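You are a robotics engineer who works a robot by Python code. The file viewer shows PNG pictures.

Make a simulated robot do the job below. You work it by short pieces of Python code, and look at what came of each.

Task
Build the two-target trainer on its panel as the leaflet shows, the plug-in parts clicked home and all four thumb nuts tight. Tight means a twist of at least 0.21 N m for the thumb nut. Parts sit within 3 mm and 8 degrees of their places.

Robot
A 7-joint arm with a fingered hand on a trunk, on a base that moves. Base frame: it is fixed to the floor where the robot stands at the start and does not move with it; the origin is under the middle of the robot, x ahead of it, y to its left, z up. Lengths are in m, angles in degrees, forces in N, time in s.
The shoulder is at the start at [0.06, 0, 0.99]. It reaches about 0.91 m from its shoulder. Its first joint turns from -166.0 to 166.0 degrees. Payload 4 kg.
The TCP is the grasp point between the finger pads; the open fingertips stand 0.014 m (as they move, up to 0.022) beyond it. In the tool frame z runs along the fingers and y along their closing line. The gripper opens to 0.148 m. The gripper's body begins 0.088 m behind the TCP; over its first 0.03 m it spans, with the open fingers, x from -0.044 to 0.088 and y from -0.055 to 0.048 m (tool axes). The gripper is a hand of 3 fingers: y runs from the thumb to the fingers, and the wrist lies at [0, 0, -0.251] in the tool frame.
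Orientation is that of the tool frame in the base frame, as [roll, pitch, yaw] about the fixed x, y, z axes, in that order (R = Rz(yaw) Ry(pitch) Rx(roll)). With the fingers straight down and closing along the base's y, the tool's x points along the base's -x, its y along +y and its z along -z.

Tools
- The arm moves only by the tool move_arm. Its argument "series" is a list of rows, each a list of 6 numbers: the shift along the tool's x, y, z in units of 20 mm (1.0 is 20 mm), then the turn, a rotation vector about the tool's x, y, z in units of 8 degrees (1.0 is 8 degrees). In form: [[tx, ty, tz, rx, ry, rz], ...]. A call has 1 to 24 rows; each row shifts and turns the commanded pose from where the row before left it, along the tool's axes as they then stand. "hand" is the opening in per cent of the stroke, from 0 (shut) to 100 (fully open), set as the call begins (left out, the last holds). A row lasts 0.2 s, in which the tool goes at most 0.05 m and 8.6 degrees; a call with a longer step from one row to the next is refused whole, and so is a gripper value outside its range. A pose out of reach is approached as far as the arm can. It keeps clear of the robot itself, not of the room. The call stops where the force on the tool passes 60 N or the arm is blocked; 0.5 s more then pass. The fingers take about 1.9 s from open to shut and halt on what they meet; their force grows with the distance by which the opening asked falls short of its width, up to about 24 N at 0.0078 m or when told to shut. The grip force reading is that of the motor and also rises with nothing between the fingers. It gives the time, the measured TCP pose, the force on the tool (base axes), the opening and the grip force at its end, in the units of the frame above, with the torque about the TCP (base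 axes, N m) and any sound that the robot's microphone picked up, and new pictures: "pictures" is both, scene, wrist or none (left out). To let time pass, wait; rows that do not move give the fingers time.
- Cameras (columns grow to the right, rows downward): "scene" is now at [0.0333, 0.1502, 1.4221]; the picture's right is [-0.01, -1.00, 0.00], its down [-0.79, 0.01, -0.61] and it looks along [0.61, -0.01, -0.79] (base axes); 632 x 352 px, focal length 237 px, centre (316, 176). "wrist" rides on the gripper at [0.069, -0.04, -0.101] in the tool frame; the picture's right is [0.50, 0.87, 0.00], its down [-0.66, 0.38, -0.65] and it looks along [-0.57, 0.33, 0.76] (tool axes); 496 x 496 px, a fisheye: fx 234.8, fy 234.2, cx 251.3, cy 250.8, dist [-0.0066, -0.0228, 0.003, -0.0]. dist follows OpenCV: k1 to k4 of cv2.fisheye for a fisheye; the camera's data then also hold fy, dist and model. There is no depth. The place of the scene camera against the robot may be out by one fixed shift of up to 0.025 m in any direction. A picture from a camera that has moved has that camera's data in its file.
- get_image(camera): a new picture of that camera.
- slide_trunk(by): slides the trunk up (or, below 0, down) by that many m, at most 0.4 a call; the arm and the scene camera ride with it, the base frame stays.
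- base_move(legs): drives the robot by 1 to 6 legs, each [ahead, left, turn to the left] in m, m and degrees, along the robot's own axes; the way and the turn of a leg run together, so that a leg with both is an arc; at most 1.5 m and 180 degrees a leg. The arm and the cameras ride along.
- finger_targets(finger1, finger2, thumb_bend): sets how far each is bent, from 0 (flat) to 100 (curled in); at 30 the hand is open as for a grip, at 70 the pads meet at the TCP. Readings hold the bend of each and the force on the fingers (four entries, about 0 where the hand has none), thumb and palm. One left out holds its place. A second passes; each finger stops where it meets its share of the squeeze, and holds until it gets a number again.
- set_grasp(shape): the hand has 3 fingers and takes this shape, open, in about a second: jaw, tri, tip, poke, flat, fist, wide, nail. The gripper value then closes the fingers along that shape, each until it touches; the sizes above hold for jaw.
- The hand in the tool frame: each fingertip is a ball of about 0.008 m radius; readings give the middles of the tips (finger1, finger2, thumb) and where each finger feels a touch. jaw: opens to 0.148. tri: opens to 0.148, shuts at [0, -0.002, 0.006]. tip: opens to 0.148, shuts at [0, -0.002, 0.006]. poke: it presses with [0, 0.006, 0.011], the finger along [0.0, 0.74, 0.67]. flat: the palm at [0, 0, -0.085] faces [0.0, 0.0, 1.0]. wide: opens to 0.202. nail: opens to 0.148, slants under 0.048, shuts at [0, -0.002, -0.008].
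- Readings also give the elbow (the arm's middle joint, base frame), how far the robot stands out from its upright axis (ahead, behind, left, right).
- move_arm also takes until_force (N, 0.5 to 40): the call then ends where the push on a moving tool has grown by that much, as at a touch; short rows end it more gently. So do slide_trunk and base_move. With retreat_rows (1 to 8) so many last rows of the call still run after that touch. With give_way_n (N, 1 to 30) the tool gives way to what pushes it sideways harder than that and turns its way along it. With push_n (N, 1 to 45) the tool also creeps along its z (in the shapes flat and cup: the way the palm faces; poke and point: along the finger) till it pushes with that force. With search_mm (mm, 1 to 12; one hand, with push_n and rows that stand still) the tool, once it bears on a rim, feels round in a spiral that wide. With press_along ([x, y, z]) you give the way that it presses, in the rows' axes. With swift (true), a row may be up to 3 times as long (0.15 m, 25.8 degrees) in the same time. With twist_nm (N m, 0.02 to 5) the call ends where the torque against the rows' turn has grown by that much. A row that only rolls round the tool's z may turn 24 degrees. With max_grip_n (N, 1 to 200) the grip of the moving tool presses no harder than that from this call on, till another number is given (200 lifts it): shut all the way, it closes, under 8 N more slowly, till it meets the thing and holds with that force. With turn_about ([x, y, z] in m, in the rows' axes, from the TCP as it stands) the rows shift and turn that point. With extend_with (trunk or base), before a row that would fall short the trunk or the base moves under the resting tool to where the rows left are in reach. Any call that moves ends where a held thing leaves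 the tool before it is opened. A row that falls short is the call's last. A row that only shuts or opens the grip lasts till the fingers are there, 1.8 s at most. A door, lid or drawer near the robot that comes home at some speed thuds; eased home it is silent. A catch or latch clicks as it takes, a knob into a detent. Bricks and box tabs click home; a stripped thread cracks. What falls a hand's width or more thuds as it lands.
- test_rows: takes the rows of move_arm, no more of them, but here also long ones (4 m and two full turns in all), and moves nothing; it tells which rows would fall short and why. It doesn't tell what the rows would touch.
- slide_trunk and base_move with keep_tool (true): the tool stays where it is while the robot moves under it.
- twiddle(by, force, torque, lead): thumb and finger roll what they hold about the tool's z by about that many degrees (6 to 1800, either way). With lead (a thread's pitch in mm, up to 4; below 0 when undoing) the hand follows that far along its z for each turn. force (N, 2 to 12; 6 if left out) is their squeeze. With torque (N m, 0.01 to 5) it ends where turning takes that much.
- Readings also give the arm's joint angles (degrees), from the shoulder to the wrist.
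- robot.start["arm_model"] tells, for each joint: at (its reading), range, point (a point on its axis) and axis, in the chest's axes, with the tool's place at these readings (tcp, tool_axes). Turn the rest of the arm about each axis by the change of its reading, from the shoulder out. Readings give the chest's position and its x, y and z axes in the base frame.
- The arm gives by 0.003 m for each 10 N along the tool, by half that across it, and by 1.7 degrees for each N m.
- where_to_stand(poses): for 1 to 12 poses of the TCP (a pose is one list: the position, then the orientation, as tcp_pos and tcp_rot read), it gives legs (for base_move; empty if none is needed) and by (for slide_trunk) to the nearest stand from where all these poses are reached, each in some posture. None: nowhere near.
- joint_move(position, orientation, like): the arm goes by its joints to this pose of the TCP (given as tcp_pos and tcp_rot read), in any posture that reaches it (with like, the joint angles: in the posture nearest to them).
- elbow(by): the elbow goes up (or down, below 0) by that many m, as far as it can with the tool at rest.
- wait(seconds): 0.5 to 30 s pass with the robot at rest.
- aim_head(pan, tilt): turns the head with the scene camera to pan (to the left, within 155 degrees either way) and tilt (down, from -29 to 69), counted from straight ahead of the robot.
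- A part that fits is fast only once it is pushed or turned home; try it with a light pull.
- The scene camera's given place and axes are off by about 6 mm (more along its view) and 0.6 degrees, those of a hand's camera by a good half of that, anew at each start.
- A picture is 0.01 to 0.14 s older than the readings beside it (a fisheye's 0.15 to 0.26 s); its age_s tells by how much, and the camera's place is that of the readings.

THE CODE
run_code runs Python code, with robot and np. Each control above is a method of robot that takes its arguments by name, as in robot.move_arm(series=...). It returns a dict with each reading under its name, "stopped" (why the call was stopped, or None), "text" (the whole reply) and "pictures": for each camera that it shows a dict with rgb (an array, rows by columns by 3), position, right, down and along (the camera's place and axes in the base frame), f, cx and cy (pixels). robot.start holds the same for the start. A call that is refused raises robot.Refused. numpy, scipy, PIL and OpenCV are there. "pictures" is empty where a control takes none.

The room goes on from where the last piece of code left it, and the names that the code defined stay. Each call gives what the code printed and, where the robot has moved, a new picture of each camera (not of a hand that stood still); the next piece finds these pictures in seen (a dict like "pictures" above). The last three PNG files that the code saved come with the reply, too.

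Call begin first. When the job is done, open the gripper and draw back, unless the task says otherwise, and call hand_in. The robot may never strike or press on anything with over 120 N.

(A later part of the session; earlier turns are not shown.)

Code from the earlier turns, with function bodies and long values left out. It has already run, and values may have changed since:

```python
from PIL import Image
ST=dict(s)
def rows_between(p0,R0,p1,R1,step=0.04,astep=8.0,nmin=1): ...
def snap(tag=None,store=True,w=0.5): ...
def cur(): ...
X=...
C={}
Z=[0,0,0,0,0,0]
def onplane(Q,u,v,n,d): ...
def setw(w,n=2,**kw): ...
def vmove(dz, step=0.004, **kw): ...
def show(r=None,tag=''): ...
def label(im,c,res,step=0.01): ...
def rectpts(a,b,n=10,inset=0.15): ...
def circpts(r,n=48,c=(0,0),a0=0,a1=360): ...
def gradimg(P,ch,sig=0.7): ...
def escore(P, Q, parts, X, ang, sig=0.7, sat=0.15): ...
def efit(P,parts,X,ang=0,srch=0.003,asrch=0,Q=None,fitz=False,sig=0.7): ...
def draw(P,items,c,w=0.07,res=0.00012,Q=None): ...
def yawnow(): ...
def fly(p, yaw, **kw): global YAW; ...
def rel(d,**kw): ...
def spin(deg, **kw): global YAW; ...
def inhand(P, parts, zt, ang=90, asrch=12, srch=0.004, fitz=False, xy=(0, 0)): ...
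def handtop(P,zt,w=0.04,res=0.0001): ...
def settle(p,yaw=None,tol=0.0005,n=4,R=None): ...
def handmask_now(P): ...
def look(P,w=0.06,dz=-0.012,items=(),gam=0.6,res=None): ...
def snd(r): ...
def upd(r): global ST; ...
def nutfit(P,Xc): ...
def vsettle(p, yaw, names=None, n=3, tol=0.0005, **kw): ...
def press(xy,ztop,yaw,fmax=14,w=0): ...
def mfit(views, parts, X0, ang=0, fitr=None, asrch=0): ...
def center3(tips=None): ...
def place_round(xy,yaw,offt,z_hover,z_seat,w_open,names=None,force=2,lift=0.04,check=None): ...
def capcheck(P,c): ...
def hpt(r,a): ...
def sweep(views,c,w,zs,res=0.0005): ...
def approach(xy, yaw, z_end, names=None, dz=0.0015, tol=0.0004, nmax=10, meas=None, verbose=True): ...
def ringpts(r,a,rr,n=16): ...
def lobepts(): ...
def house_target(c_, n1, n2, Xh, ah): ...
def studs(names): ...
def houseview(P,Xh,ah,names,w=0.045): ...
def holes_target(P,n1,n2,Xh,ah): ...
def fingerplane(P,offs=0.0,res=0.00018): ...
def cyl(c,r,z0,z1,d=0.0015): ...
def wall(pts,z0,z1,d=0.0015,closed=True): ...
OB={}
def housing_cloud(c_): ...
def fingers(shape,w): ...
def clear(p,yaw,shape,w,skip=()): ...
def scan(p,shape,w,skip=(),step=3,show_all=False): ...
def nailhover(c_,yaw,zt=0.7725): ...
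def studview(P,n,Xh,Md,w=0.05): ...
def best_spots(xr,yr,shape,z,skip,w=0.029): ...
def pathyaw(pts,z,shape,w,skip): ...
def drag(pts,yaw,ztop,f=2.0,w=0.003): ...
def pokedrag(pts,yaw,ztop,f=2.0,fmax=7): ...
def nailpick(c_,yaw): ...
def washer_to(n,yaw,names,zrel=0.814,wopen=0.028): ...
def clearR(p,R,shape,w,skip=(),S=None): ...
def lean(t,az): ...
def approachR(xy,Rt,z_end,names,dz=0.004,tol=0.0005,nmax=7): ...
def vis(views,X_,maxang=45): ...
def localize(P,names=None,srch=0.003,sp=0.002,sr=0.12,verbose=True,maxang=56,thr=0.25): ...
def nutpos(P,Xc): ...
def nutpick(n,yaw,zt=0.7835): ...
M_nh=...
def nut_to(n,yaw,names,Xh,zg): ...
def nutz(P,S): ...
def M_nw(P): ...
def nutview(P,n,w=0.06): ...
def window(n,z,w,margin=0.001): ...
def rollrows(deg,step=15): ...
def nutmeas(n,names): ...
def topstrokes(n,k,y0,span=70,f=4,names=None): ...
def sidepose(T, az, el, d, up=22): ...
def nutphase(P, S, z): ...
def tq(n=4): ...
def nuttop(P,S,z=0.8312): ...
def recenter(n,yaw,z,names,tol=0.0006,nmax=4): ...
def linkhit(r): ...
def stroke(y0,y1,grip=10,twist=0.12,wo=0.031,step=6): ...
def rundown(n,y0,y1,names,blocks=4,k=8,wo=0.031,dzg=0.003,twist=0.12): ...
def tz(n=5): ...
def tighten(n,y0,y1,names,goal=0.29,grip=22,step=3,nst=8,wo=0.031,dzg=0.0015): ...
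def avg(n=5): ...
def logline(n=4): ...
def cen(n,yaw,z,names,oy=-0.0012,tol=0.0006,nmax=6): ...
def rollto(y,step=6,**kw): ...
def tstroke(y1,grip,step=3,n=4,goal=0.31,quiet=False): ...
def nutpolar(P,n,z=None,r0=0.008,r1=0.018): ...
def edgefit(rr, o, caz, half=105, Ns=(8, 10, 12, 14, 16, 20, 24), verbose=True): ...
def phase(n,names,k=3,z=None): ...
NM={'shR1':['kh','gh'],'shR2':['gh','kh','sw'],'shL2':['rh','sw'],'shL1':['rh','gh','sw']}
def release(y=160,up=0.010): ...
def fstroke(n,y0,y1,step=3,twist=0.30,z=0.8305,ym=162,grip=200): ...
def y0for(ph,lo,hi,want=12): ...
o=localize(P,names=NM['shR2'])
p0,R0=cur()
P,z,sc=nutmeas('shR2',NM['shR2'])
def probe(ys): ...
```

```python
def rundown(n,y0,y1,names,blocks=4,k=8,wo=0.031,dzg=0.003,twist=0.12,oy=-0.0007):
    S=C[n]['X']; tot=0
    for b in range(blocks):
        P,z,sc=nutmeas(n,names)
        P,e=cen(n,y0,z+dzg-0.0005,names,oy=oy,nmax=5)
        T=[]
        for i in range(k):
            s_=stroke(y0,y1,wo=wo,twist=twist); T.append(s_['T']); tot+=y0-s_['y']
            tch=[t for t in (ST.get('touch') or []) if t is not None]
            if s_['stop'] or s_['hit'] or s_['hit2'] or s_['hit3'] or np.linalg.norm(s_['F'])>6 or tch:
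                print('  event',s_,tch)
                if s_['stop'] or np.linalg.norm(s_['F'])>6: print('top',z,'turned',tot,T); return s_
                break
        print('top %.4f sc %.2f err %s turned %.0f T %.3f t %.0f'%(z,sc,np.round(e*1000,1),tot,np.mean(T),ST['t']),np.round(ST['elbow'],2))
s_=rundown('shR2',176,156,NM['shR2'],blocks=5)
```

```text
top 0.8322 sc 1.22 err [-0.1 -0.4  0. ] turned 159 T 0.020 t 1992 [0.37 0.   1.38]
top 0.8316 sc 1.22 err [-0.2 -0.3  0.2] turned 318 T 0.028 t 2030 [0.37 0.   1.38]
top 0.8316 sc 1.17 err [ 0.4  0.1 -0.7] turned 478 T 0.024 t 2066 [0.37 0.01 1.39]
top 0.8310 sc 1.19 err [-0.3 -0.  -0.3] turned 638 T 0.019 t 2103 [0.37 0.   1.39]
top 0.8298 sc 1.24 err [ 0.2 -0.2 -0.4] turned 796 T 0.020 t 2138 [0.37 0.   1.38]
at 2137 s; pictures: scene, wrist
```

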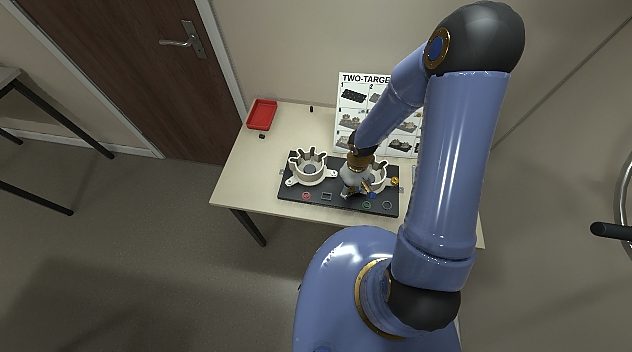

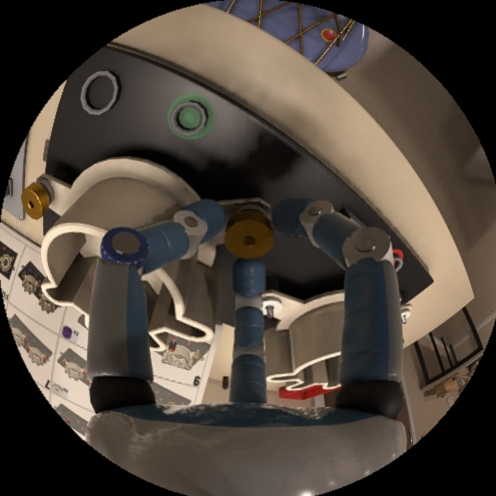

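```python
s_=rundown('shR2',176,156,NM['shR2'],blocks=7)
```

```text
top 0.8294 sc 1.21 err [-0.6  0.1 -0.6] turned 159 T 0.030 t 2173 [ 0.37 -0.    1.38]
top 0.8286 sc 1.23 err [ 0.2 -0.3 -0.1] turned 319 T 0.031 t 2209 [0.38 0.   1.38]
top 0.8282 sc 1.27 err [0.4 0.  0.3] turned 478 T 0.028 t 2243 [0.37 0.01 1.38]
top 0.8284 sc 1.34 err [ 0.5 -0.3  0.2] turned 637 T 0.038 t 2279 [0.37 0.   1.38]
top 0.8278 sc 1.36 err [ 0.2 -0.1 -0.5] turned 797 T 0.054 t 2316 [0.37 0.   1.39]
  event {'y': np.float64(156.4), 'T': 0.12, 'F': [0.0, -0.2, -0.6], 'stop': 'stopped in row 5: the torque grew by the amount asked; the commanded pose is now the measured one', 'hit': [], 'w': 0.0245, 'ff': [8.8, 9.0, 0.1, 0.0, 9.0, 0.0], 'hit2': [], 'hit3': []} []
top 0.8279999999999988 turned 856.1999999999998 [0.08, 0.1, 0.12]
at 2330 s; pictures: scene, wrist
```

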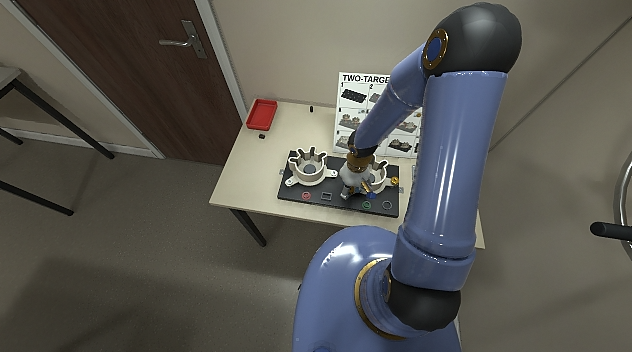

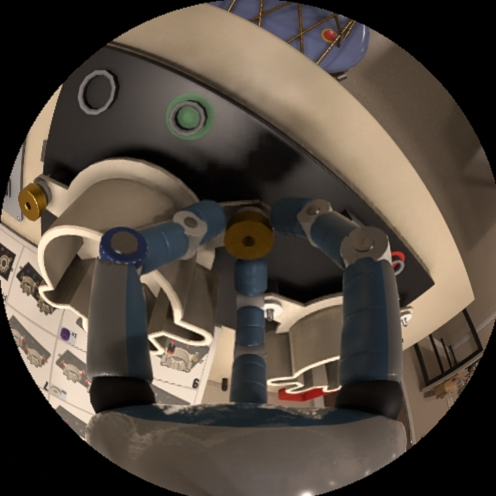

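```python
def release(y=160,up=0.010,wo=0.031):
    rollto(yawnow()%360+2,2); setw(wo); rollto(y); vmove(up,0.004); setw(0.035)
def fstroke(n,y0,y1,step=3,twist=0.30,z=0.8305,ym=162,grip=200,wo=0.031):
    setw(wo); cen(n,ym,z+0.004,NM[n],nmax=3); cen(n,ym,z,NM[n]); rollto(y0,3); F,T,tp,ff,r=avg(2)
    if any(t is not None for t in (r.get('touch') or [])): print('touch at start',r['touch'],F)
    r=upd(robot.move_arm(series=[Z],hand=0,max_grip_n=grip)); T0=r['torque'][2]
    r=upd(robot.move_arm(series=rollrows(y1-y0,step),twist_nm=twist)); 
    rs=[r]+[upd(robot.move_arm(series=[Z])) for _ in range(7)]; L=[q['torque'][2] for q in rs]
    Txy=np.mean([q['torque'][:2] for q in rs],0)
    print('y0',y0,'T0',T0,'end yaw %.1f'%(yawnow()%360),'stop',r['stopped'] is not None,'T',L,'mean %.3f'%np.mean(L),'F',r['force'],'Txy',np.round(Txy,2),'ff',np.round(r['finger forces'],0)[[0,1,4]])
    release(ym,wo=wo); ph=phase(n,NM[n]); print('   phase',ph); return ph[0],float(np.mean(L)),Txy
rollto(166); vmove(0.010,0.004); setw(0.035); ph=phase('shR2',NM['shR2']); print(ph); ph=ph[0]
for k in range(5):
    y0=y0for(ph,167,176); ph,T,Txy=fstroke('shR2',y0,max(156,y0-19),twist=0.32,ym=166)
    if T>0.285 or np.abs(Txy).max()>0.1: break
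```

```text
(27.3, 0.131, 0.828)
y0 167.0 T0 -0.03 end yaw 156.2 stop False T [0.14, 0.15, 0.13, 0.14, 0.14, 0.1, 0.14, 0.17] mean 0.139 F [3.6, -0.2, -0.2] Txy [-0.01  0.01] ff [24. 21. 22.]
   phase (20.2, 0.143, 0.8274)
y0 176.0 T0 0.1 end yaw 157.7 stop False T [0.16, 0.2, 0.2, 0.18, 0.19, 0.2, 0.23, 0.22] mean 0.198 F [3.5, 0.0, 0.3] Txy [ 0.   -0.03] ff [22. 23. 22.]
   phase (2.6, 0.128, 0.8274)
y0 167.0 T0 0.02 end yaw 156.3 stop False T [0.21, 0.19, 0.22, 0.24, 0.2, 0.22, 0.22, 0.24] mean 0.217 F [1.9, 0.7, 0.6] Txy [ 0. -0.] ff [23. 23. 23.]
   phase (23.4, 0.135, 0.8272)
y0 176.0 T0 0.05 end yaw 157.7 stop False T [0.13, 0.2, 0.23, 0.21, 0.23, 0.26, 0.24, 0.21] mean 0.214 F [-0.6, 0.0, -0.4] Txy [0.   0.01] ff [21. 20. 20.]
   phase (21.5, 0.148, 0.8274)
y0 176.0 T0 0.01 end yaw 156.9 stop False T [0.23, 0.23, 0.24, 0.1, 0.0, -0.04, -0.02, -0.06] mean 0.085 F [-2.2, -2.5, -0.1] Txy [0. 0.] ff [24. 23. 20.]
   phase (18.2, 0.117, 0.8274)
at 2430 s; pictures: scene, wrist
```

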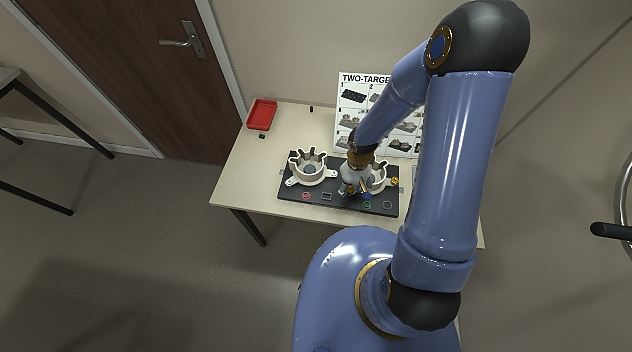

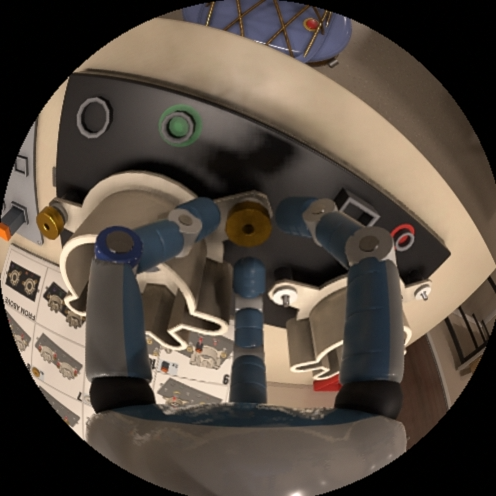

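```python
def y0for(ph,lo,hi,want=11):
    c=[y for y in np.arange(lo,hi+0.1,0.5)]
    return float(min(c,key=lambda y:abs(((y-ph-want)+15)%30-15)-0.3*(y-lo)*(abs(((y-ph-want)+15)%30-15)<4)))
for k in range(4):
    y0=y0for(ph,165,177); ph,T,Txy=fstroke('shR2',y0,max(156,y0-15),twist=0.32,ym=166)
    if T>0.285 or np.abs(Txy).max()>0.1: break
```

```text
y0 177.0 T0 0.02 end yaw 162.5 stop False T [0.12, 0.14, 0.17, 0.2, 0.15, 0.2, 0.16, 0.15] mean 0.161 F [-0.1, -0.3, -0.2] Txy [-0.01 -0.  ] ff [22. 24. 21.]
   phase (17.8, 0.134, 0.8276)
y0 177.0 T0 0.06 end yaw 162.4 stop False T [0.18, 0.18, 0.23, 0.28, 0.24, 0.27, 0.26, 0.24] mean 0.235 F [-0.6, -0.4, 0.2] Txy [ 0.   -0.03] ff [20. 25. 22.]
   phase (12.0, 0.115, 0.8278)
y0 173.0 T0 0.03 end yaw 158.6 stop False T [0.11, 0.17, 0.21, 0.23, 0.29, 0.27, 0.32, 0.32] mean 0.240 F [-0.2, 0.5, -0.1] Txy [-0.02 -0.03] ff [20. 25. 22.]
   phase (7.0, 0.104, 0.8276)
y0 168.0 T0 0.08 end yaw 156.8 stop False T [0.28, 0.34, 0.28, 0.31, 0.31, 0.29, 0.32, 0.32] mean 0.306 F [2.8, -2.8, -1.4] Txy [-0.   -0.02] ff [24. 20. 26.]
   phase (29.1, 0.143, 0.8276)
at 2510 s; pictures: scene, wrist
```

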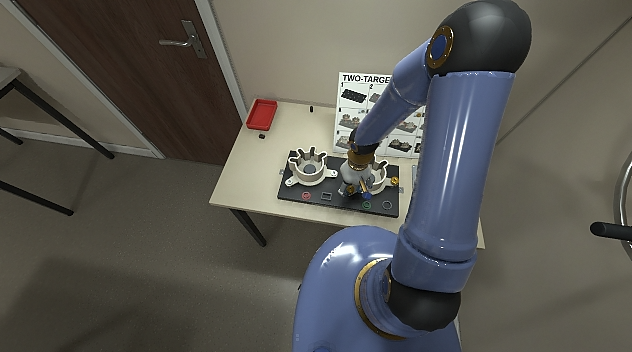

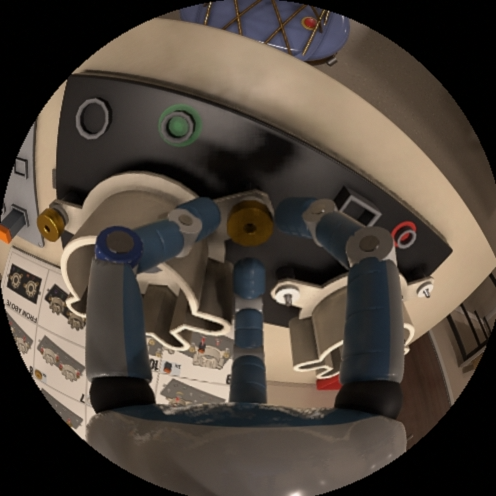

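```python
YAW=yawnow()%360
vmove(0.895-cur()[0][2],0.015)
print(X['n4'], scan([*X['n4'][:2],0.7835],'tip',0.035,('n4',),show_all=True))
print(X['n3'], scan([*X['n3'][:2],0.7835],'tip',0.035,('n3',),show_all=True))
fly([X['n4'][0],X['n4'][1],0.895],129); show(); print(ST['elbow'],ST['joint angles'])
```

```text
0:3.8 3:2.5 6:1.3 9:0.0 12:-1.2 15:-2.2 18:-3.2 21:-4.1 24:-4.9 27:-6.3 30:-7.5 33:-7.8 36:-7.9 39:-7.4 42:-6.1 45:-6.0 48:-5.7 51:-5.8 54:-6.5 57:-6.9 60:-7.0 63:-6.8 66:-6.3 69:-5.4 72:-5.8 75:-6.0 78:-5.6 81:-5.1 84:-4.2 87:-3.2 90:-2.2 93:-1.2 96:-0.1 99:1.0 102:2.1 105:3.1 108:4.2 111:5.3 114:6.4 117:5.1
[ 0.3962 -0.2415  0.7779] (114, np.float64(6.4), 'peg5')
0:-2.1 3:-2.8 6:-3.6 9:-4.2 12:-4.8 15:-5.2 18:-5.5 21:-7.4 24:-9.0 27:-8.4 30:-8.2 33:-8.6 36:-8.4 39:-8.5 42:-8.6 45:-6.7 48:-4.4 51:-3.6 54:-2.9 57:-2.1 60:-1.3 63:-0.4 66:0.4 69:1.3 72:1.0 75:-0.6 78:-2.0 81:-3.1 84:-4.1 87:-4.9 90:-5.4 93:-5.6 96:-5.6 99:-5.4 102:-4.8 105:-4.0 108:-3.1 111:-1.8 114:-0.4 117:-1.3
[ 0.4306 -0.3022  0.7785] (69, np.float64(1.3), 'peg2')
 t 2513.1 p [ 0.3988 -0.2412  0.8956] rpy [179.9   0.3 129.1] F [0.2, -1.0, -0.8] T [0.01, 0.01, -0.01] w 0.0355 gf 0.0 ff [0.0, 0.1, 0.1, 0.1, 0.0, 0.0] stop None {}
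[0.2496, -0.1374, 1.417] [58.1, 27.4, 14.9, 127.0, -14.9, 26.8, -70.6]
at 2513 s; pictures: scene, wrist
```

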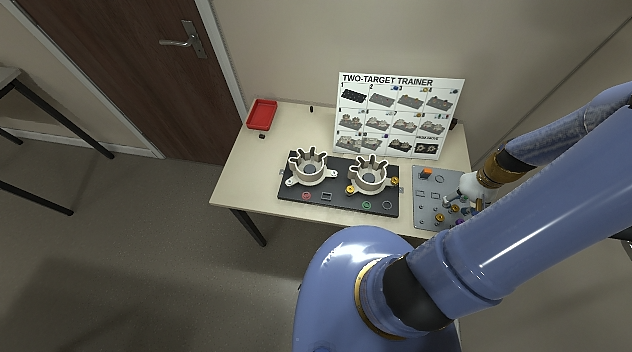

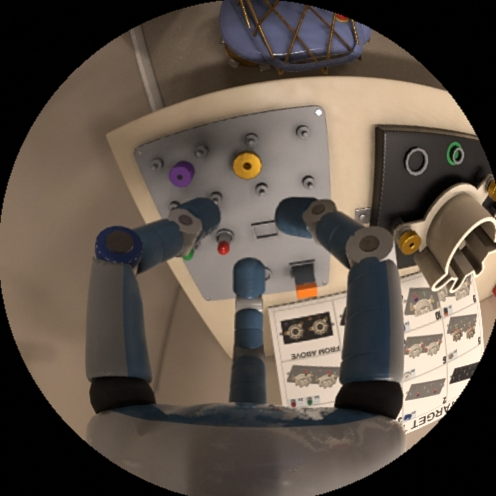

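```python
o=nutpick('n4',114)
if o:
    P,zg=o; Xh,_,sc,Q=inhand(P,M_nh,0.7822-zg,0,0,srch=0.003); print(Xh,sc,zg)
```

```text
nut [ 0.3954 -0.2415  0.7775]
 t 2521.5 p [ 0.3946 -0.242   0.7832] rpy [-180.     0.2  114.2] F [0.5, 0.5, 0.0] T [-0.06, -0.01, 0.01] w 0.0355 gf 0.0 ff [0.0, 0.1, 0.0, 0.0, 0.0, 0.0] stop None {}
 t 2522.9 p [ 0.3951 -0.2419  0.7831] rpy [-180.     0.2  114.3] F [-0.3, 0.2, 0.3] T [-0.05, 0.0, -0.01] w 0.0246 gf 8.0 ff [6.8, 6.7, 0.1, 0.1, 6.4, 0.0] stop None {'mean force': [0.02, -0.27, 0.27], 'touch': [[0.0125, 0.0071, 0.0052], [-0.0124, 0.0064, 0.0056], [0.0003, -0.0131, 0.0058]]}
 t 2525.8 p [ 0.3961 -0.2419  0.8344] rpy [-179.9    0.2  114.3] F [0.4, 1.2, -0.1] T [-0.02, 0.01, -0.01] w 0.0252 gf 8.6 ff [6.3, 7.0, 0.1, 0.0, 6.7, 0.1] stop None {'mean force': [0.42, -0.29, -0.97], 'touch': [[0.0113, 0.0069, 0.0059], [-0.0123, 0.0064, 0.0055], [-0.0007, -0.013, 0.0052]]}
(array([0.0002, 0.0006]), np.float64(0.019572537017344644))
[ 0.0009 -0.0001 -0.0009] 1.1974585537939393 0.7831282972015743
at 2526 s; pictures: scene, wrist, b.png
```

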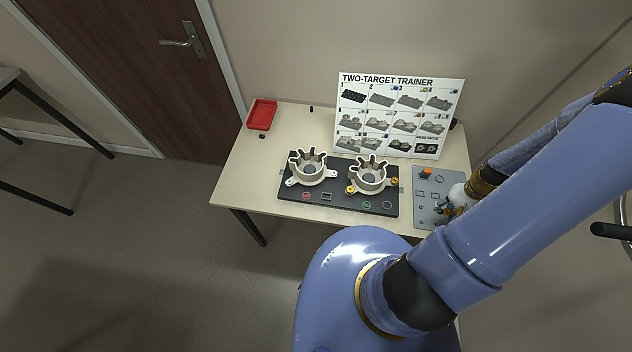

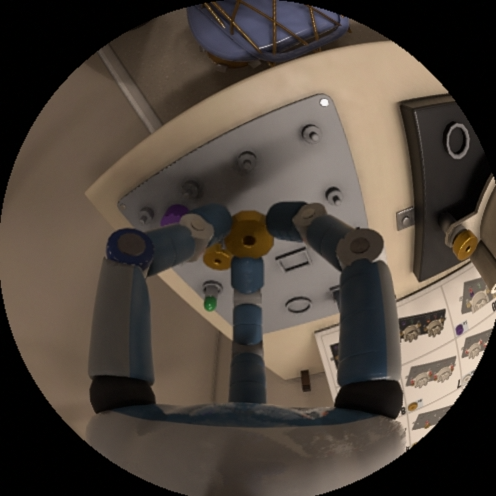

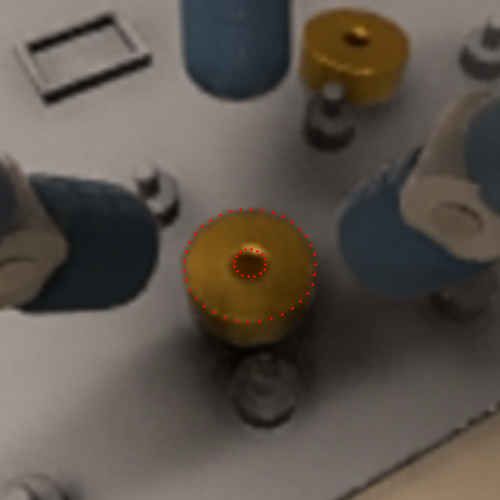

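```python
OB.pop('n4',None)
r=nut_to('shL2',168,NM['shL2'],Xh,zg)
def nutsink(n):
    logline(3)
    for k in range(9):
        if cur()[0][2]<0.8318: break
        r=vmove(-0.001,0.0005,until_force=3.5); F,T,r2=logline(4); print('   z',cur()[0],r['stopped'] is not None)
        if F[2]>2.0: break
        if np.linalg.norm(F[:2])>2:
            p0,R0=cur(); upd(robot.move_arm(series=rows_between(p0,R0,p0+np.r_[F[:2]*0.0002,0],R0,0.001)))
        if np.linalg.norm(F[:2])>6: break
    P=snap(store=False); o=localize(P,names=NM[n]); print(o[0]); Image.fromarray(nutview(P,n)).save('b.png')
nutsink('shL2')
```

```text
in hand [ 0.0005 -0.0003 -0.0015]
loc d(mm) [ 0.04 -0.36  0.21] rot [ 0.   -0.   -0.04] {'rh': [-0.0, 0.2], 'sw': [-0.0, -0.2]}
  appr [ 0.71 -1.1 ] h 23.1 [0.43, -0.11, -0.03] [6.5 6.5 0.  0.  6.  0.1]
  appr [-0.55 -0.75] h 11.8 [-0.79, -0.33, -0.14] [6.4 6.6 0.1 0.  6.  0.1]
  appr [-0.89  0.06] h 6.8 [-0.22, -0.02, -0.37] [6.5 6.6 0.  0.  6.  0. ]
  appr [-0.05 -0.2 ] h 4.1 [-0.02, 0.19, -0.18] [5.9 6.8 0.1 0.  6.6 0. ]
  appr [0.67 0.69] h 1.3 [-0.35, -0.17, -1.04] [6.1 6.3 0.  0.1 6.1 0.1]
  appr [-0.13  0.46] h -0.2 [0.52, 0.14, -0.36] [6.3 6.8 0.  0.  6.7 0.1]
  appr [-0.3  -0.89] h 0.1 [0.01, 0.23, -0.2] [6.4 7.1 0.  0.1 6.8 0. ]
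  appr [ 0.55 -0.03] h -0.4 [-0.46, 0.45, -0.42] [6.3 6.4 0.1 0.1 6.2 0.1]
  appr [-0.44 -0.16] h 0.0 [0.31, 0.25, -0.03] [6.2 6.2 0.  0.  6.2 0. ]
 t 2545.2 p [0.513  0.2782 0.8372] rpy [-179.7    0.4  168.4] F [0.2, -0.9, 0.3] T [-0.05, 0.02, -0.05] w 0.0249 gf 8.4 ff [6.8, 6.9, 0.0, 0.1, 7.2, 0.0] stop stopped in row 9: the force on the tool changed by as much as was asked; the commanded pose now lies on the row's line, as far along as the tool got {'touch': [[0.0118, 0.0069, 0.0055], [-0.0117, 0.0056, 0.0052], [0.0001, -0.0127, 0.0045]], 'stopped in row 9': "the force on the tool changed by as much as was asked; the commanded pose now lies on the row's line, as far along as the tool got"}
loc d(mm) [ 0.39 -0.4   0.1 ] rot [ 0.01 -0.01 -0.07] {'rh': [-0.1, 0.3], 'sw': [0.0, -0.3]}
pose [0.5134 0.2778 0.8373] target [0.513  0.2773] ztip 0.8396282972015743
y 168.4 F [-0.3 -1.2  1.2] T [-0.017  0.007  0.003] ff [6.3 6.5 7.2] c [0.6 0. ] r 19.1 [[12.5, 6.8, 5.2], [-12.3, 6.4, 5.5], [-0.5, -13.1, 5.3]] [ 33.  152.6 -92.2] -20.9
y 168.4 F [-0.8 -0.8  1.4] T [-0.02   0.01  -0.002] ff [6.3 6.3 7.1] c [0.6 0. ] r 19.1 [[12.5, 6.9, 5.5], [-12.4, 7.2, 4.4], [0.3, -13.0, 5.6]] [ 33.  152.6 -92.2] -20.9
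   z [0.513  0.2782 0.8372] False
y 168.5 F [-0.1 -0.9 -0.8] T [ 0.002 -0.005  0.005] ff [6.  6.5 7. ] c [0.6 0. ] r 19.1 [[12.1, 6.7, 4.4], [-13.4, 5.4, 5.4], [0.3, -12.4, 5.0]] [ 33.  152.6 -92.2] -20.8
   z [0.5122 0.2774 0.8345] False
y 168.4 F [-0.  -0.6 -0.6] T [-0.01   0.003 -0.017] ff [6.2 6.5 7. ] c [0.5 0.1] r 19.1 [[12.0, 6.9, 5.2], [-13.3, 6.3, 5.9], [0.0, -13.2, 4.9]] [ 32.5 152.8 -91.7] -20.8
   z [0.5122 0.2774 0.8345] False
y 168.4 F [-0.2 -2.8  0.2] T [-0.03   0.008 -0.035] ff [5.8 6.2 7.8] c [0.5 0.1] r 19.2 [[12.6, 5.9, 4.8], [-12.4, 5.9, 5.1], [-0.3, -13.4, 6.2]] [ 32.6 154.2 -91.1] -20.7
   z [0.5128 0.2779 0.8335] False
y 168.4 F [-0.1 -0.8  0.6] T [-0.03  0.01 -0.02] ff [6.5 6.8 7.4] c [0.4 0.3] r 19.1 [[12.4, 7.1, 4.9], [-11.6, 5.9, 5.5], [-0.3, -12.6, 4.7]] [ 32.1 154.7 -91.6] -20.8
   z [0.5129 0.2772 0.8332] False
y 168.4 F [-0.5 -1.3  3.1] T [-0.015  0.02  -0.018] ff [6.8 7.1 8. ] c [0.4 0.3] r 19.1 [[11.9, 6.8, 4.3], [-11.7, 6.1, 5.0], [0.0, -13.6, 5.0]] [ 32.1 154.7 -91.6] -20.8
   z [0.5123 0.2766 0.8321] False
loc d(mm) [ 0.66 -0.22  0.39] rot [ 0.   -0.01 -0.07] {'rh': [-0.0, 0.3], 'sw': [-0.0, -0.3]}
[0.5129 0.2764 0.8325]
nut top 0.8304 1.12
at 2559 s; pictures: scene, wrist, a.png, b.png
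```

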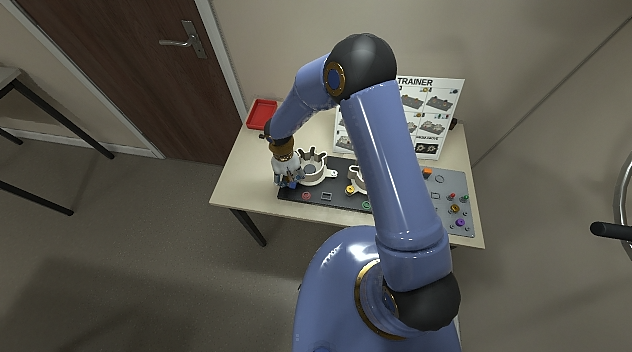

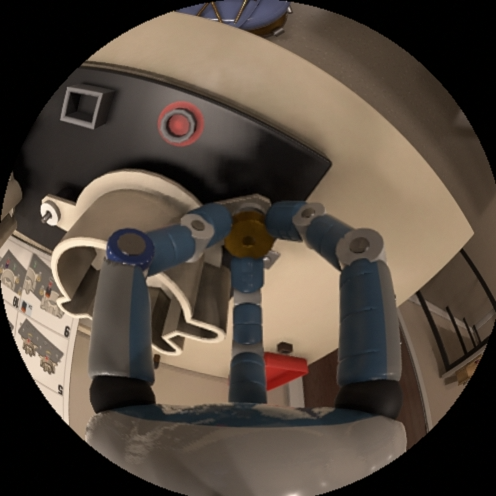

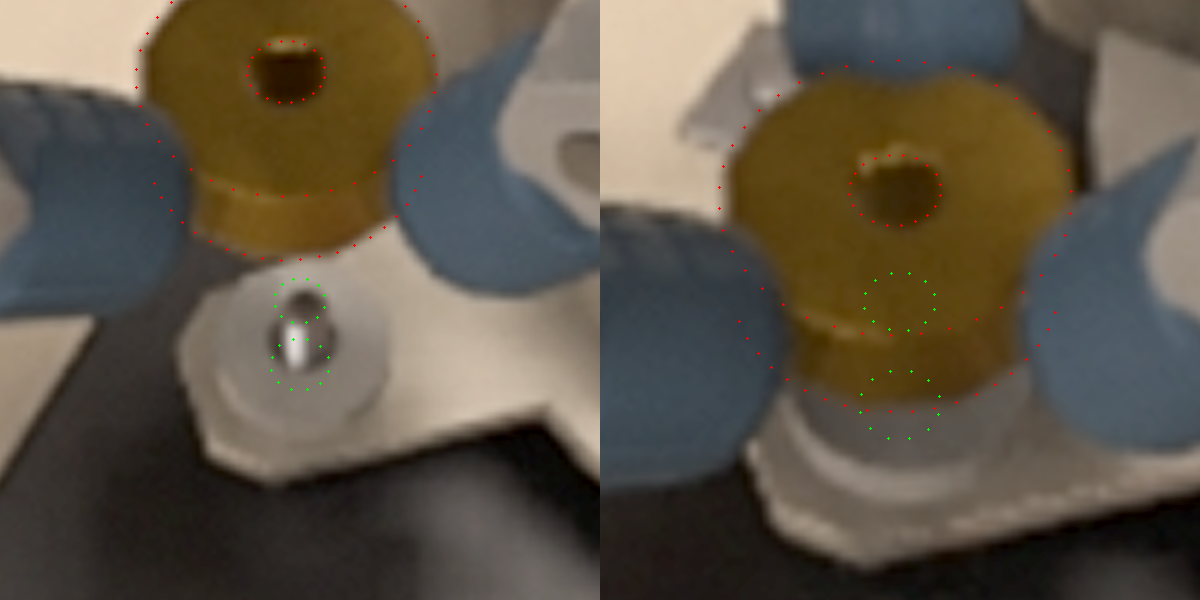

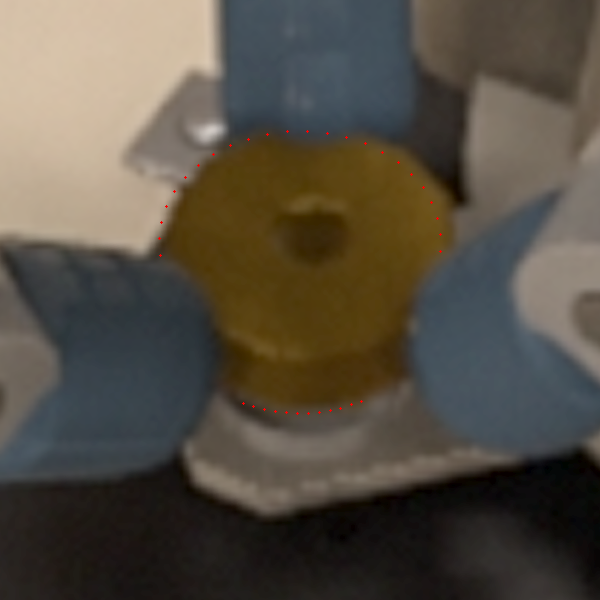

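```python
rollto(173,3); logline(3); rollto(159,3); logline(3)
setw(0.031); logline(3)
P,z,sc=nutmeas('shL2',NM['shL2']); print(z,sc); Image.fromarray(nutview(P,'shL2')).save('a.png')
cen('shL2',165,0.833,NM['shL2'])
probe([159,157,155]); probe([172,175,177])
```

```text
y 172.7 F [-0.9 -1.4  2.9] T [ 0.01  -0.02  -0.033] ff [6.4 7.  8. ] c [-0.1  0.9] r 19.7 [[11.3, 6.5, 5.2], [-11.8, 5.7, 5.6], [0.2, -13.4, 5.3]] [ 29.5 153.5 -90.1] -24.1
y 159.4 F [-2.  -0.9  3.1] T [0.01  0.003 0.037] ff [7.3 6.  8.2] c [0.9 0.6] r 19.4 [[12.4, 6.9, 5.1], [-11.8, 6.3, 5.2], [0.0, -12.7, 5.6]] [ 27.  152.7 -93.1] -14.2
y 159.6 F [-0.3  0.1  0.2] T [-0.017  0.007 -0.003] ff [0.1 0.  0.1] c [0. 0.] r 23.3 [] [ 27.6 151.3 -89.1] -14.1
0.8311999999999985 1.2615048301699217
nut top 0.8312 1.26
  y 158.7 [ 0.   0.2 -0.3] [-0.01  0.    0.01] [0. 0. 0.] [] None
  y 157.1 [ 0.4 -0.2  0.2] [-0.01  0.03 -0.  ] [0. 0. 0.] [] None
  y 154.9 [-0.3  0.2 -0.4] [ 0.   -0.01  0.02] [0.  0.4 0. ] [[-0.0502, 0.0209, -0.0259]] None
  y 172.0 [ 0.6 -0.  -0.2] [-0.02  0.02  0.02] [0. 0. 0.] [] None
  y 174.8 [-0.2 -0.1 -0.6] [-0.   -0.02  0.  ] [0. 0. 0.] [] None
  y 176.9 [ 0.7  0.2 -0.2] [ 0.   -0.01 -0.01] [0. 0. 0.] [] None
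at 2576 s; pictures: scene, wrist, a.png
```

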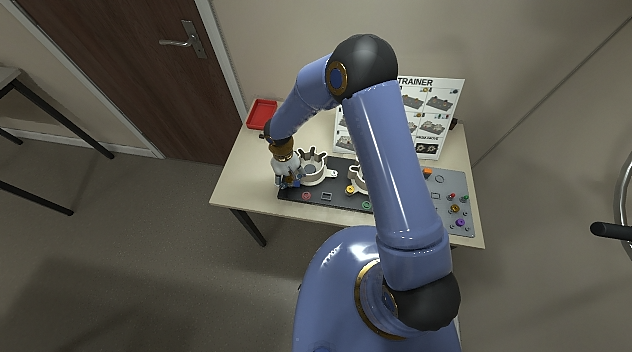

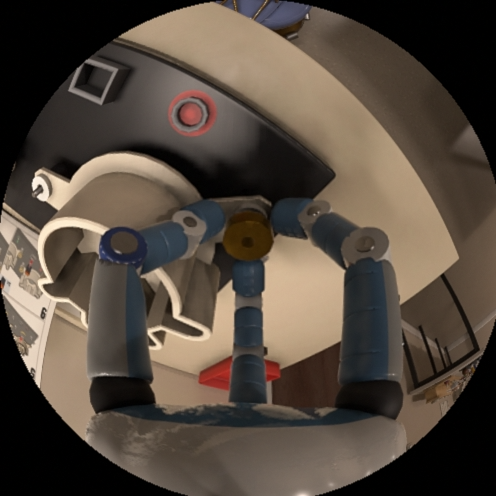

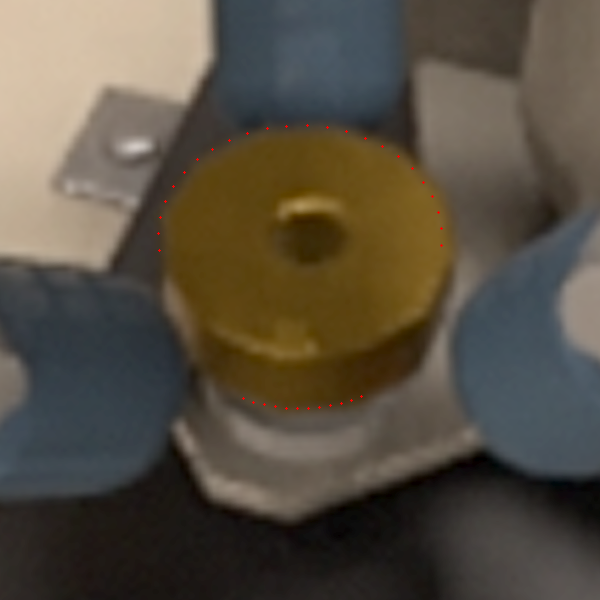

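```python
rollto(168)
P,z,sc=nutmeas('shL2',NM['shL2']); S=C['shL2']['X']; Xf,_,sc=efit(P,M_nw(P),[S[0],S[1],z],0,0.001,0,fitz=True); print(Xf,S,sc)
C['shL2']['X']=np.array([S[0],S[1]+0.7*(Xf[1]-S[1]),S[2]])
s_=rundown('shL2',176,158,NM['shL2'],blocks=7)
```

```text
[0.5129 0.2765 0.8316] [0.5126 0.2777 0.8019] 1.3551164865217327
  event {'y': np.float64(157.7), 'T': 0.01, 'F': [-1.7, -0.6, 0.6], 'stop': None, 'hit': [], 'w': 0.0253, 'ff': [9.0, 7.1, 0.0, 0.1, 8.7, 0.0], 'hit2': [], 'hit3': []} [[-0.0118, 0.007, 0.0048]]
top 0.8314 sc 1.33 err [-0.   0.5 -0.4] turned 109 T 0.017 t 2607 [0.39 0.12 1.34]
top 0.8312 sc 1.35 err [-0.  -0.2 -0.4] turned 252 T 0.040 t 2643 [0.39 0.12 1.34]
top 0.8304 sc 1.24 err [-0.3  0.4  0.5] turned 397 T 0.024 t 2678 [0.39 0.12 1.34]
top 0.8300 sc 1.22 err [ 0.3 -0.4  0.3] turned 540 T 0.026 t 2713 [0.39 0.12 1.34]
top 0.8298 sc 1.32 err [ 0.   0.3 -0.2] turned 683 T 0.033 t 2746 [0.4  0.12 1.34]
  event {'y': np.float64(157.9), 'T': 0.01, 'F': [-0.5, 1.1, -0.1], 'stop': None, 'hit': [], 'w': 0.0248, 'ff': [6.6, 6.0, 0.1, 0.1, 5.0, 0.1], 'hit2': [], 'hit3': [[-0.0067, -0.0484, -0.0263]]} [[-0.0067, -0.0484, -0.0263]]
top 0.8296 sc 1.29 err [-0.3  0.5  0. ] turned 737 T 0.033 t 2760 [0.39 0.11 1.34]
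  event {'y': np.float64(158.3), 'T': 0.01, 'F': [-0.5, 2.9, 0.6], 'stop': None, 'hit': [], 'w': 0.0254, 'ff': [6.0, 6.6, 0.1, 0.0, 4.5, 0.1], 'hit2': [], 'hit3': []} [[-0.0119, 0.0089, 0.0055]]
top 0.8290 sc 1.31 err [0.5 0.3 0. ] turned 880 T 0.044 t 2797 [0.39 0.12 1.34]
at 2797 s; pictures: scene, wrist
```

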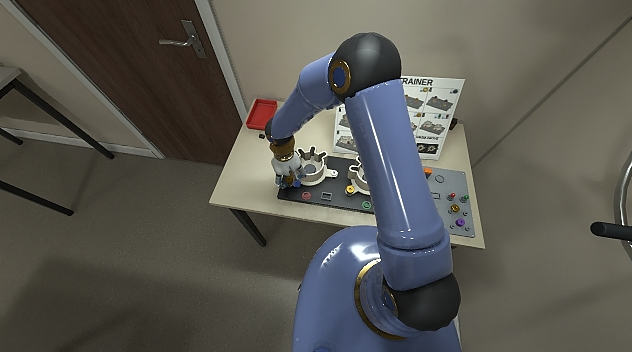

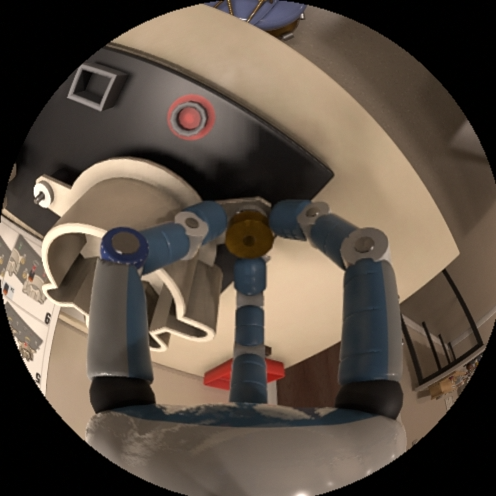

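```python
s_=rundown('shL2',174.5,158.5,NM['shL2'],blocks=11,k=5)
```

```text
top 0.8292 sc 1.35 err [ 0.2  0.1 -0.3] turned 80 T 0.046 t 2818 [0.39 0.11 1.34]
top 0.8292 sc 1.37 err [-0.4  0.3  0.2] turned 159 T 0.032 t 2844 [0.4  0.11 1.34]
top 0.8290 sc 1.36 err [0.4 0.5 0.2] turned 238 T 0.022 t 2868 [0.4  0.11 1.34]
top 0.8286 sc 1.35 err [-0.  -0.1 -0.2] turned 318 T 0.028 t 2892 [0.4  0.12 1.34]
top 0.8286 sc 1.39 err [ 0.3 -0.2  0.5] turned 397 T 0.024 t 2914 [0.4  0.11 1.34]
  event {'y': np.float64(158.3), 'T': 0.02, 'F': [-0.4, 2.1, -1.2], 'stop': None, 'hit': [], 'w': 0.0252, 'ff': [6.2, 6.2, 0.0, 0.0, 5.4, 0.0], 'hit2': [], 'hit3': []} [[-0.0132, 0.0098, 0.0055]]
top 0.8286 sc 1.38 err [ 0.6 -0.5  0.5] turned 413 T 0.020 t 2919 [0.39 0.11 1.34]
top 0.8284 sc 1.34 err [ 0.2 -0.3  0.4] turned 493 T 0.024 t 2940 [0.4  0.11 1.34]
top 0.8282 sc 1.33 err [0.2 0.4 0.1] turned 573 T 0.038 t 2961 [0.4  0.11 1.34]
top 0.8292 sc 1.41 err [0.4 0.1 0.4] turned 652 T 0.020 t 2984 [0.4  0.11 1.34]
  event {'y': np.float64(158.5), 'T': 0.03, 'F': [-0.4, 0.0, 0.4], 'stop': None, 'hit': [], 'w': 0.0256, 'ff': [8.6, 7.6, 0.1, 0.1, 8.0, 0.0], 'hit2': [], 'hit3': []} [[0.0011, -0.0145, 0.0049]]
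top 0.8290 sc 1.39 err [ 0.  -0.3  0.4] turned 668 T 0.030 t 2989 [0.39 0.11 1.34]
top 0.8286 sc 1.41 err [-0.1 -0.2 -0.2] turned 747 T 0.058 t 3010 [0.4  0.11 1.34]
at 3010 s; pictures: scene, wrist
```

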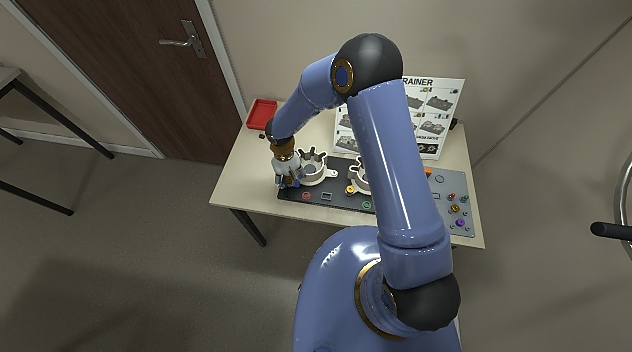

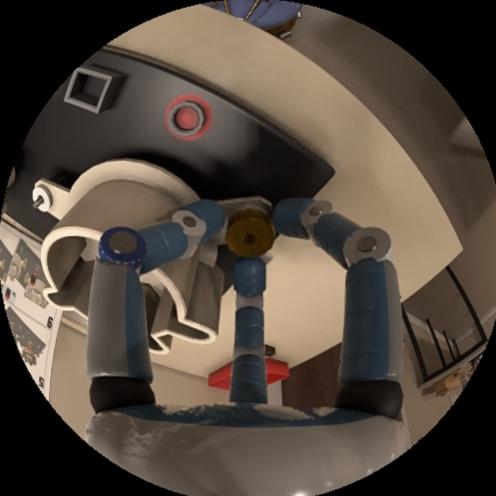

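```python
s_=rundown('shL2',174.5,158.5,NM['shL2'],blocks=6,k=5,dzg=0.0025)
```

```text
top 0.8274 sc 1.33 err [ 0.3 -0.2  0.4] turned 79 T 0.096 t 3037 [0.4  0.11 1.34]
  event {'y': np.float64(158.8), 'T': 0.09, 'F': [-0.7, -0.2, 0.1], 'stop': None, 'hit': [], 'w': 0.0253, 'ff': [8.3, 7.2, 0.0, 0.0, 7.9, 0.0], 'hit2': [], 'hit3': []} [[-0.0121, 0.0079, 0.0057]]
top 0.8278 sc 1.38 err [-0.3 -0.5 -0.2] turned 126 T 0.123 t 3050 [0.4  0.11 1.34]
  event {'y': np.float64(158.8), 'T': 0.12, 'F': [-1.0, 1.0, 0.3], 'stop': None, 'hit': [], 'w': 0.023, 'ff': [8.3, 7.8, 0.0, 0.0, 7.0, 0.0], 'hit2': [], 'hit3': [[-0.0083, -0.0487, -0.0285]]} [[-0.0083, -0.0487, -0.0285]]
top 0.8276 sc 1.38 err [-0.5  0.5  0. ] turned 205 T 0.094 t 3073 [0.4  0.11 1.34]
top 0.8284 sc 1.42 err [ 0.3 -0.2 -0.6] turned 284 T 0.082 t 3094 [0.4  0.11 1.34]
top 0.8284 sc 1.40 err [-0.5  0.5  0.8] turned 364 T 0.076 t 3120 [0.39 0.12 1.34]
top 0.8280 sc 1.41 err [ 0.4  0.4 -0.5] turned 442 T 0.086 t 3142 [0.39 0.11 1.34]
at 3142 s; pictures: scene, wrist
```

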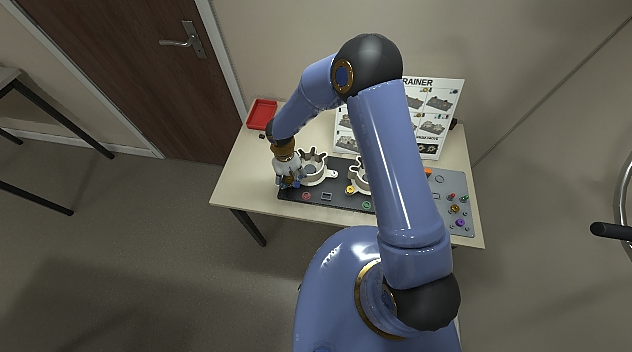

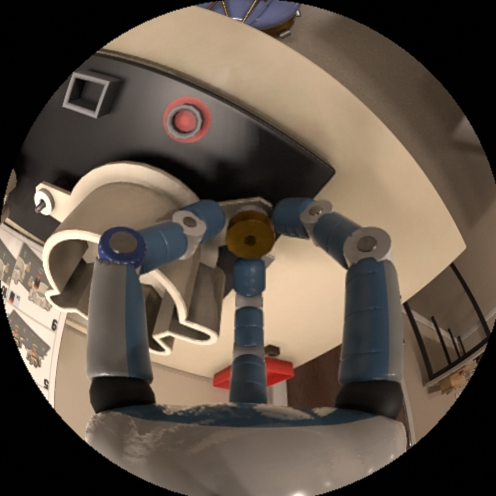

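```python
rollto(166); vmove(0.010,0.004); setw(0.035); ph=phase('shL2',NM['shL2']); print(ph); ph=ph[0]
for k in range(9):
    y0=y0for(ph,166,175); ph,T,Txy=fstroke('shL2',y0,max(157,y0-16),twist=0.32,ym=166)
    if T>0.285 or np.abs(Txy).max()>0.1: break
```

```text
(19.8, 0.143, 0.8282)
y0 175.0 T0 0.04 end yaw 159.2 stop False T [0.15, 0.17, 0.19, 0.18, 0.19, 0.22, 0.21, 0.18] mean 0.186 F [-0.6, -1.8, 0.4] Txy [ 0.01 -0.01] ff [23. 23. 20.]
   phase (14.5, 0.149, 0.8278)
y0 175.0 T0 -0.02 end yaw 159.8 stop False T [0.21, 0.25, 0.19, 0.2, 0.18, 0.21, 0.23, 0.21] mean 0.210 F [2.8, -0.4, 0.1] Txy [ 0.02 -0.02] ff [23. 23. 22.]
   phase (0.6, 0.108, 0.8276)
y0 166.0 T0 0.04 end yaw 157.4 stop False T [0.13, 0.15, 0.18, 0.19, 0.24, 0.19, 0.2, 0.21] mean 0.186 F [1.3, 2.0, -1.0] Txy [ 0.04 -0.02] ff [22. 21. 20.]
   phase (28.1, 0.125, 0.8278)
y0 166.0 T0 -0.02 end yaw 157.6 stop False T [0.13, 0.1, 0.14, 0.19, 0.23, 0.22, 0.23, 0.23] mean 0.184 F [2.6, 0.4, 0.3] Txy [ 0.02 -0.01] ff [21. 20. 21.]
   phase (26.0, 0.128, 0.8282)
y0 166.0 T0 -0.02 end yaw 157.5 stop False T [0.16, 0.15, 0.16, 0.18, 0.2, 0.19, 0.24, 0.24] mean 0.190 F [-0.1, -2.3, -0.2] Txy [-0.01 -0.  ] ff [23. 20. 23.]
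   phase (25.7, 0.109, 0.8284)
y0 166.0 T0 -0.04 end yaw 157.6 stop False T [0.09, 0.1, 0.18, 0.17, 0.21, 0.16, 0.21, 0.19] mean 0.164 F [0.1, -0.9, -0.2] Txy [-0.01  0.02] ff [21. 18. 20.]
   phase (24.4, 0.142, 0.8282)
y0 175.0 T0 -0.03 end yaw 159.3 stop False T [0.19, 0.28, 0.21, 0.18, 0.16, 0.1, 0.11, 0.08] mean 0.164 F [-2.1, -2.6, -0.5] Txy [0.   0.01] ff [23. 22. 20.]
   phase (22.7, 0.145, 0.8284)
y0 175.0 T0 -0.02 end yaw 159.1 stop False T [0.18, 0.18, 0.27, 0.2, 0.19, 0.1, 0.13, 0.07] mean 0.165 F [-0.9, -1.3, -0.9] Txy [0.01 0.01] ff [22. 23. 20.]
   phase (21.6, 0.116, 0.828)
y0 175.0 T0 0.05 end yaw 159.1 stop False T [0.16, 0.18, 0.24, 0.12, 0.11, 0.07, 0.07, 0.02] mean 0.121 F [-0.6, -1.6, 0.4] Txy [0.01 0.02] ff [21. 22. 18.]
   phase (21.3, 0.143, 0.828)
at 3326 s; pictures: scene, wrist
```

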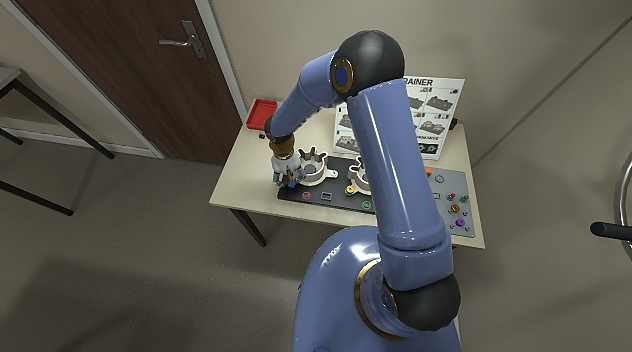

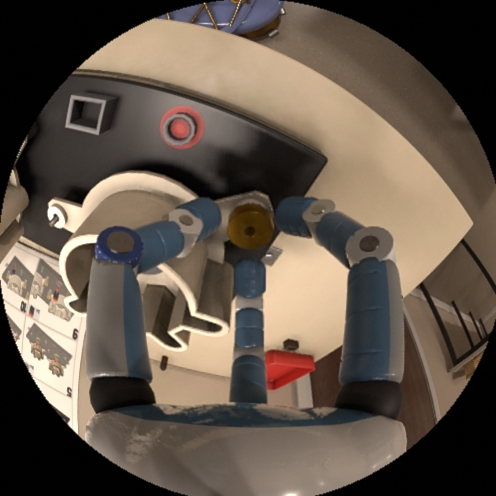

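```python
for k in range(2):
    ph,T,Txy=fstroke('shL2',175,158,step=9,twist=0.35,ym=166)
```

```text
y0 175 T0 0.01 end yaw 158.5 stop False T [0.08, 0.16, 0.23, 0.24, 0.25, 0.26, 0.28, 0.26] mean 0.220 F [1.1, 0.3, 0.4] Txy [ 0.01 -0.04] ff [19. 21. 16.]
   phase (16.2, 0.141, 0.8278)
y0 175 T0 0.01 end yaw 158.1 stop False T [0.11, 0.15, 0.18, 0.01, 0.02, -0.05, -0.06, -0.02] mean 0.043 F [-0.2, 1.8, 0.2] Txy [-0.03  0.02] ff [21. 25. 21.]
   phase (16.8, 0.131, 0.828)
at 3363 s; pictures: scene, wrist
```

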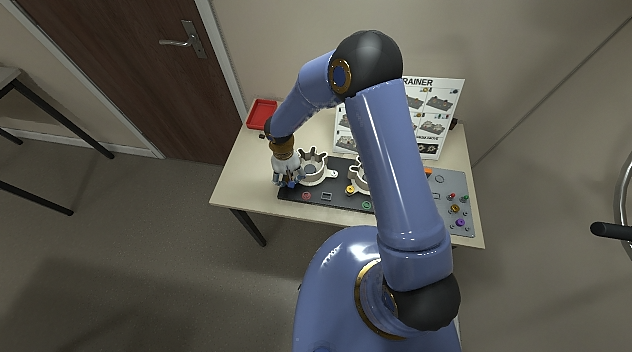

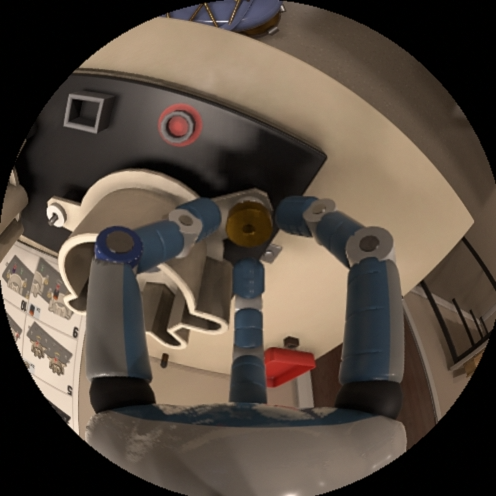

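```python
def fstroke(n,y0,y1,step=3,twist=0.30,z=0.8305,ym=162,grip=200,wo=0.031,nw=8,verbose=False,oy=-0.0012):
    setw(wo); cen(n,ym,z+0.004,NM[n],nmax=3,oy=oy); cen(n,ym,z,NM[n],oy=oy); rollto(y0,3); F,T,tp,ff,r=avg(2)
    if any(t is not None for t in (r.get('touch') or [])): print('touch at start',r['touch'],F)
    r=upd(robot.move_arm(series=[Z],hand=0,max_grip_n=grip))
    for i in range(nw):
        if verbose: print('    t %.1f'%r['t'],np.round(r['finger forces'],0)[[0,1,4]],r['gripper_force'],r['torque'][2],r['bend'])
        r=upd(robot.move_arm(series=[Z]))
    T0=r['torque'][2]
    r=upd(robot.move_arm(series=rollrows(y1-y0,step),twist_nm=twist)); 
    rs=[r]+[upd(robot.move_arm(series=[Z])) for _ in range(7)]; L=[q['torque'][2] for q in rs]
    if verbose:
        for q in rs: print('    t %.1f'%q['t'],np.round(q['finger forces'],0)[[0,1,4]],q['gripper_force'],q['torque'][2],q['bend'],q['tcp_rot'][2])
    Txy=np.mean([q['torque'][:2] for q in rs],0)
    print('y0',y0,'T0',T0,'end yaw %.1f'%(yawnow()%360),'stop',r['stopped'] is not None,'T',L,'mean %.3f'%np.mean(L),'F',r['force'],'Txy',np.round(Txy,2),'ff',np.round(r['finger forces'],0)[[0,1,4]])
    release(ym,wo=wo); ph=phase(n,NM[n]); print('   phase',ph); return ph[0],float(np.mean(L)),Txy
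ph,T,Txy=fstroke('shL2',175,161,step=3,twist=0.35,ym=166,verbose=True)
```

```text
t 3371.3 [21. 20. 21.] 24.4 0.04 [65.0, 65.0, 64.0]
    t 3371.6 [21. 20. 22.] 24.0 0.06 [65.0, 65.0, 64.0]
    t 3371.9 [21. 20. 22.] 23.7 0.0 [65.0, 65.0, 64.0]
    t 3372.2 [21. 20. 22.] 24.1 0.01 [65.0, 65.0, 64.0]
    t 3372.5 [21. 20. 22.] 23.7 0.02 [65.0, 65.0, 64.0]
    t 3372.8 [21. 20. 22.] 24.2 0.03 [65.0, 65.0, 64.0]
    t 3373.3 [21. 20. 22.] 24.1 0.09 [65.0, 65.0, 64.0]
    t 3373.6 [21. 21. 22.] 23.6 0.06 [65.0, 65.0, 64.0]
    t 3375.3 [21. 25. 22.] 24.6 0.14 [65.0, 65.0, 64.0] 161.5
    t 3375.6 [22. 25. 23.] 24.4 0.18 [65.0, 64.0, 64.0] 161.5
    t 3376.0 [22. 26. 23.] 23.5 0.2 [65.0, 64.0, 64.0] 161.6
    t 3376.3 [22. 27. 22.] 23.6 0.24 [65.0, 64.0, 64.0] 161.6
    t 3376.7 [22. 27. 23.] 23.6 0.27 [65.0, 64.0, 64.0] 161.8
    t 3377.1 [21. 27. 23.] 23.8 0.31 [65.0, 64.0, 64.0] 161.9
    t 3377.5 [21. 28. 23.] 23.8 0.29 [65.0, 64.0, 64.0] 161.9
    t 3378.2 [18. 24. 24.] 24.0 -0.14 [67.0, 74.0, 65.0] 161.4
y0 175 T0 0.03 end yaw 161.4 stop False T [0.14, 0.18, 0.2, 0.24, 0.27, 0.31, 0.29, -0.14] mean 0.186 F [-2.4, -0.6, -0.1] Txy [0.   0.02] ff [21. 25. 22.]
   phase (14.7, 0.128, 0.8278)
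at 3385 s; pictures: scene, wrist
```

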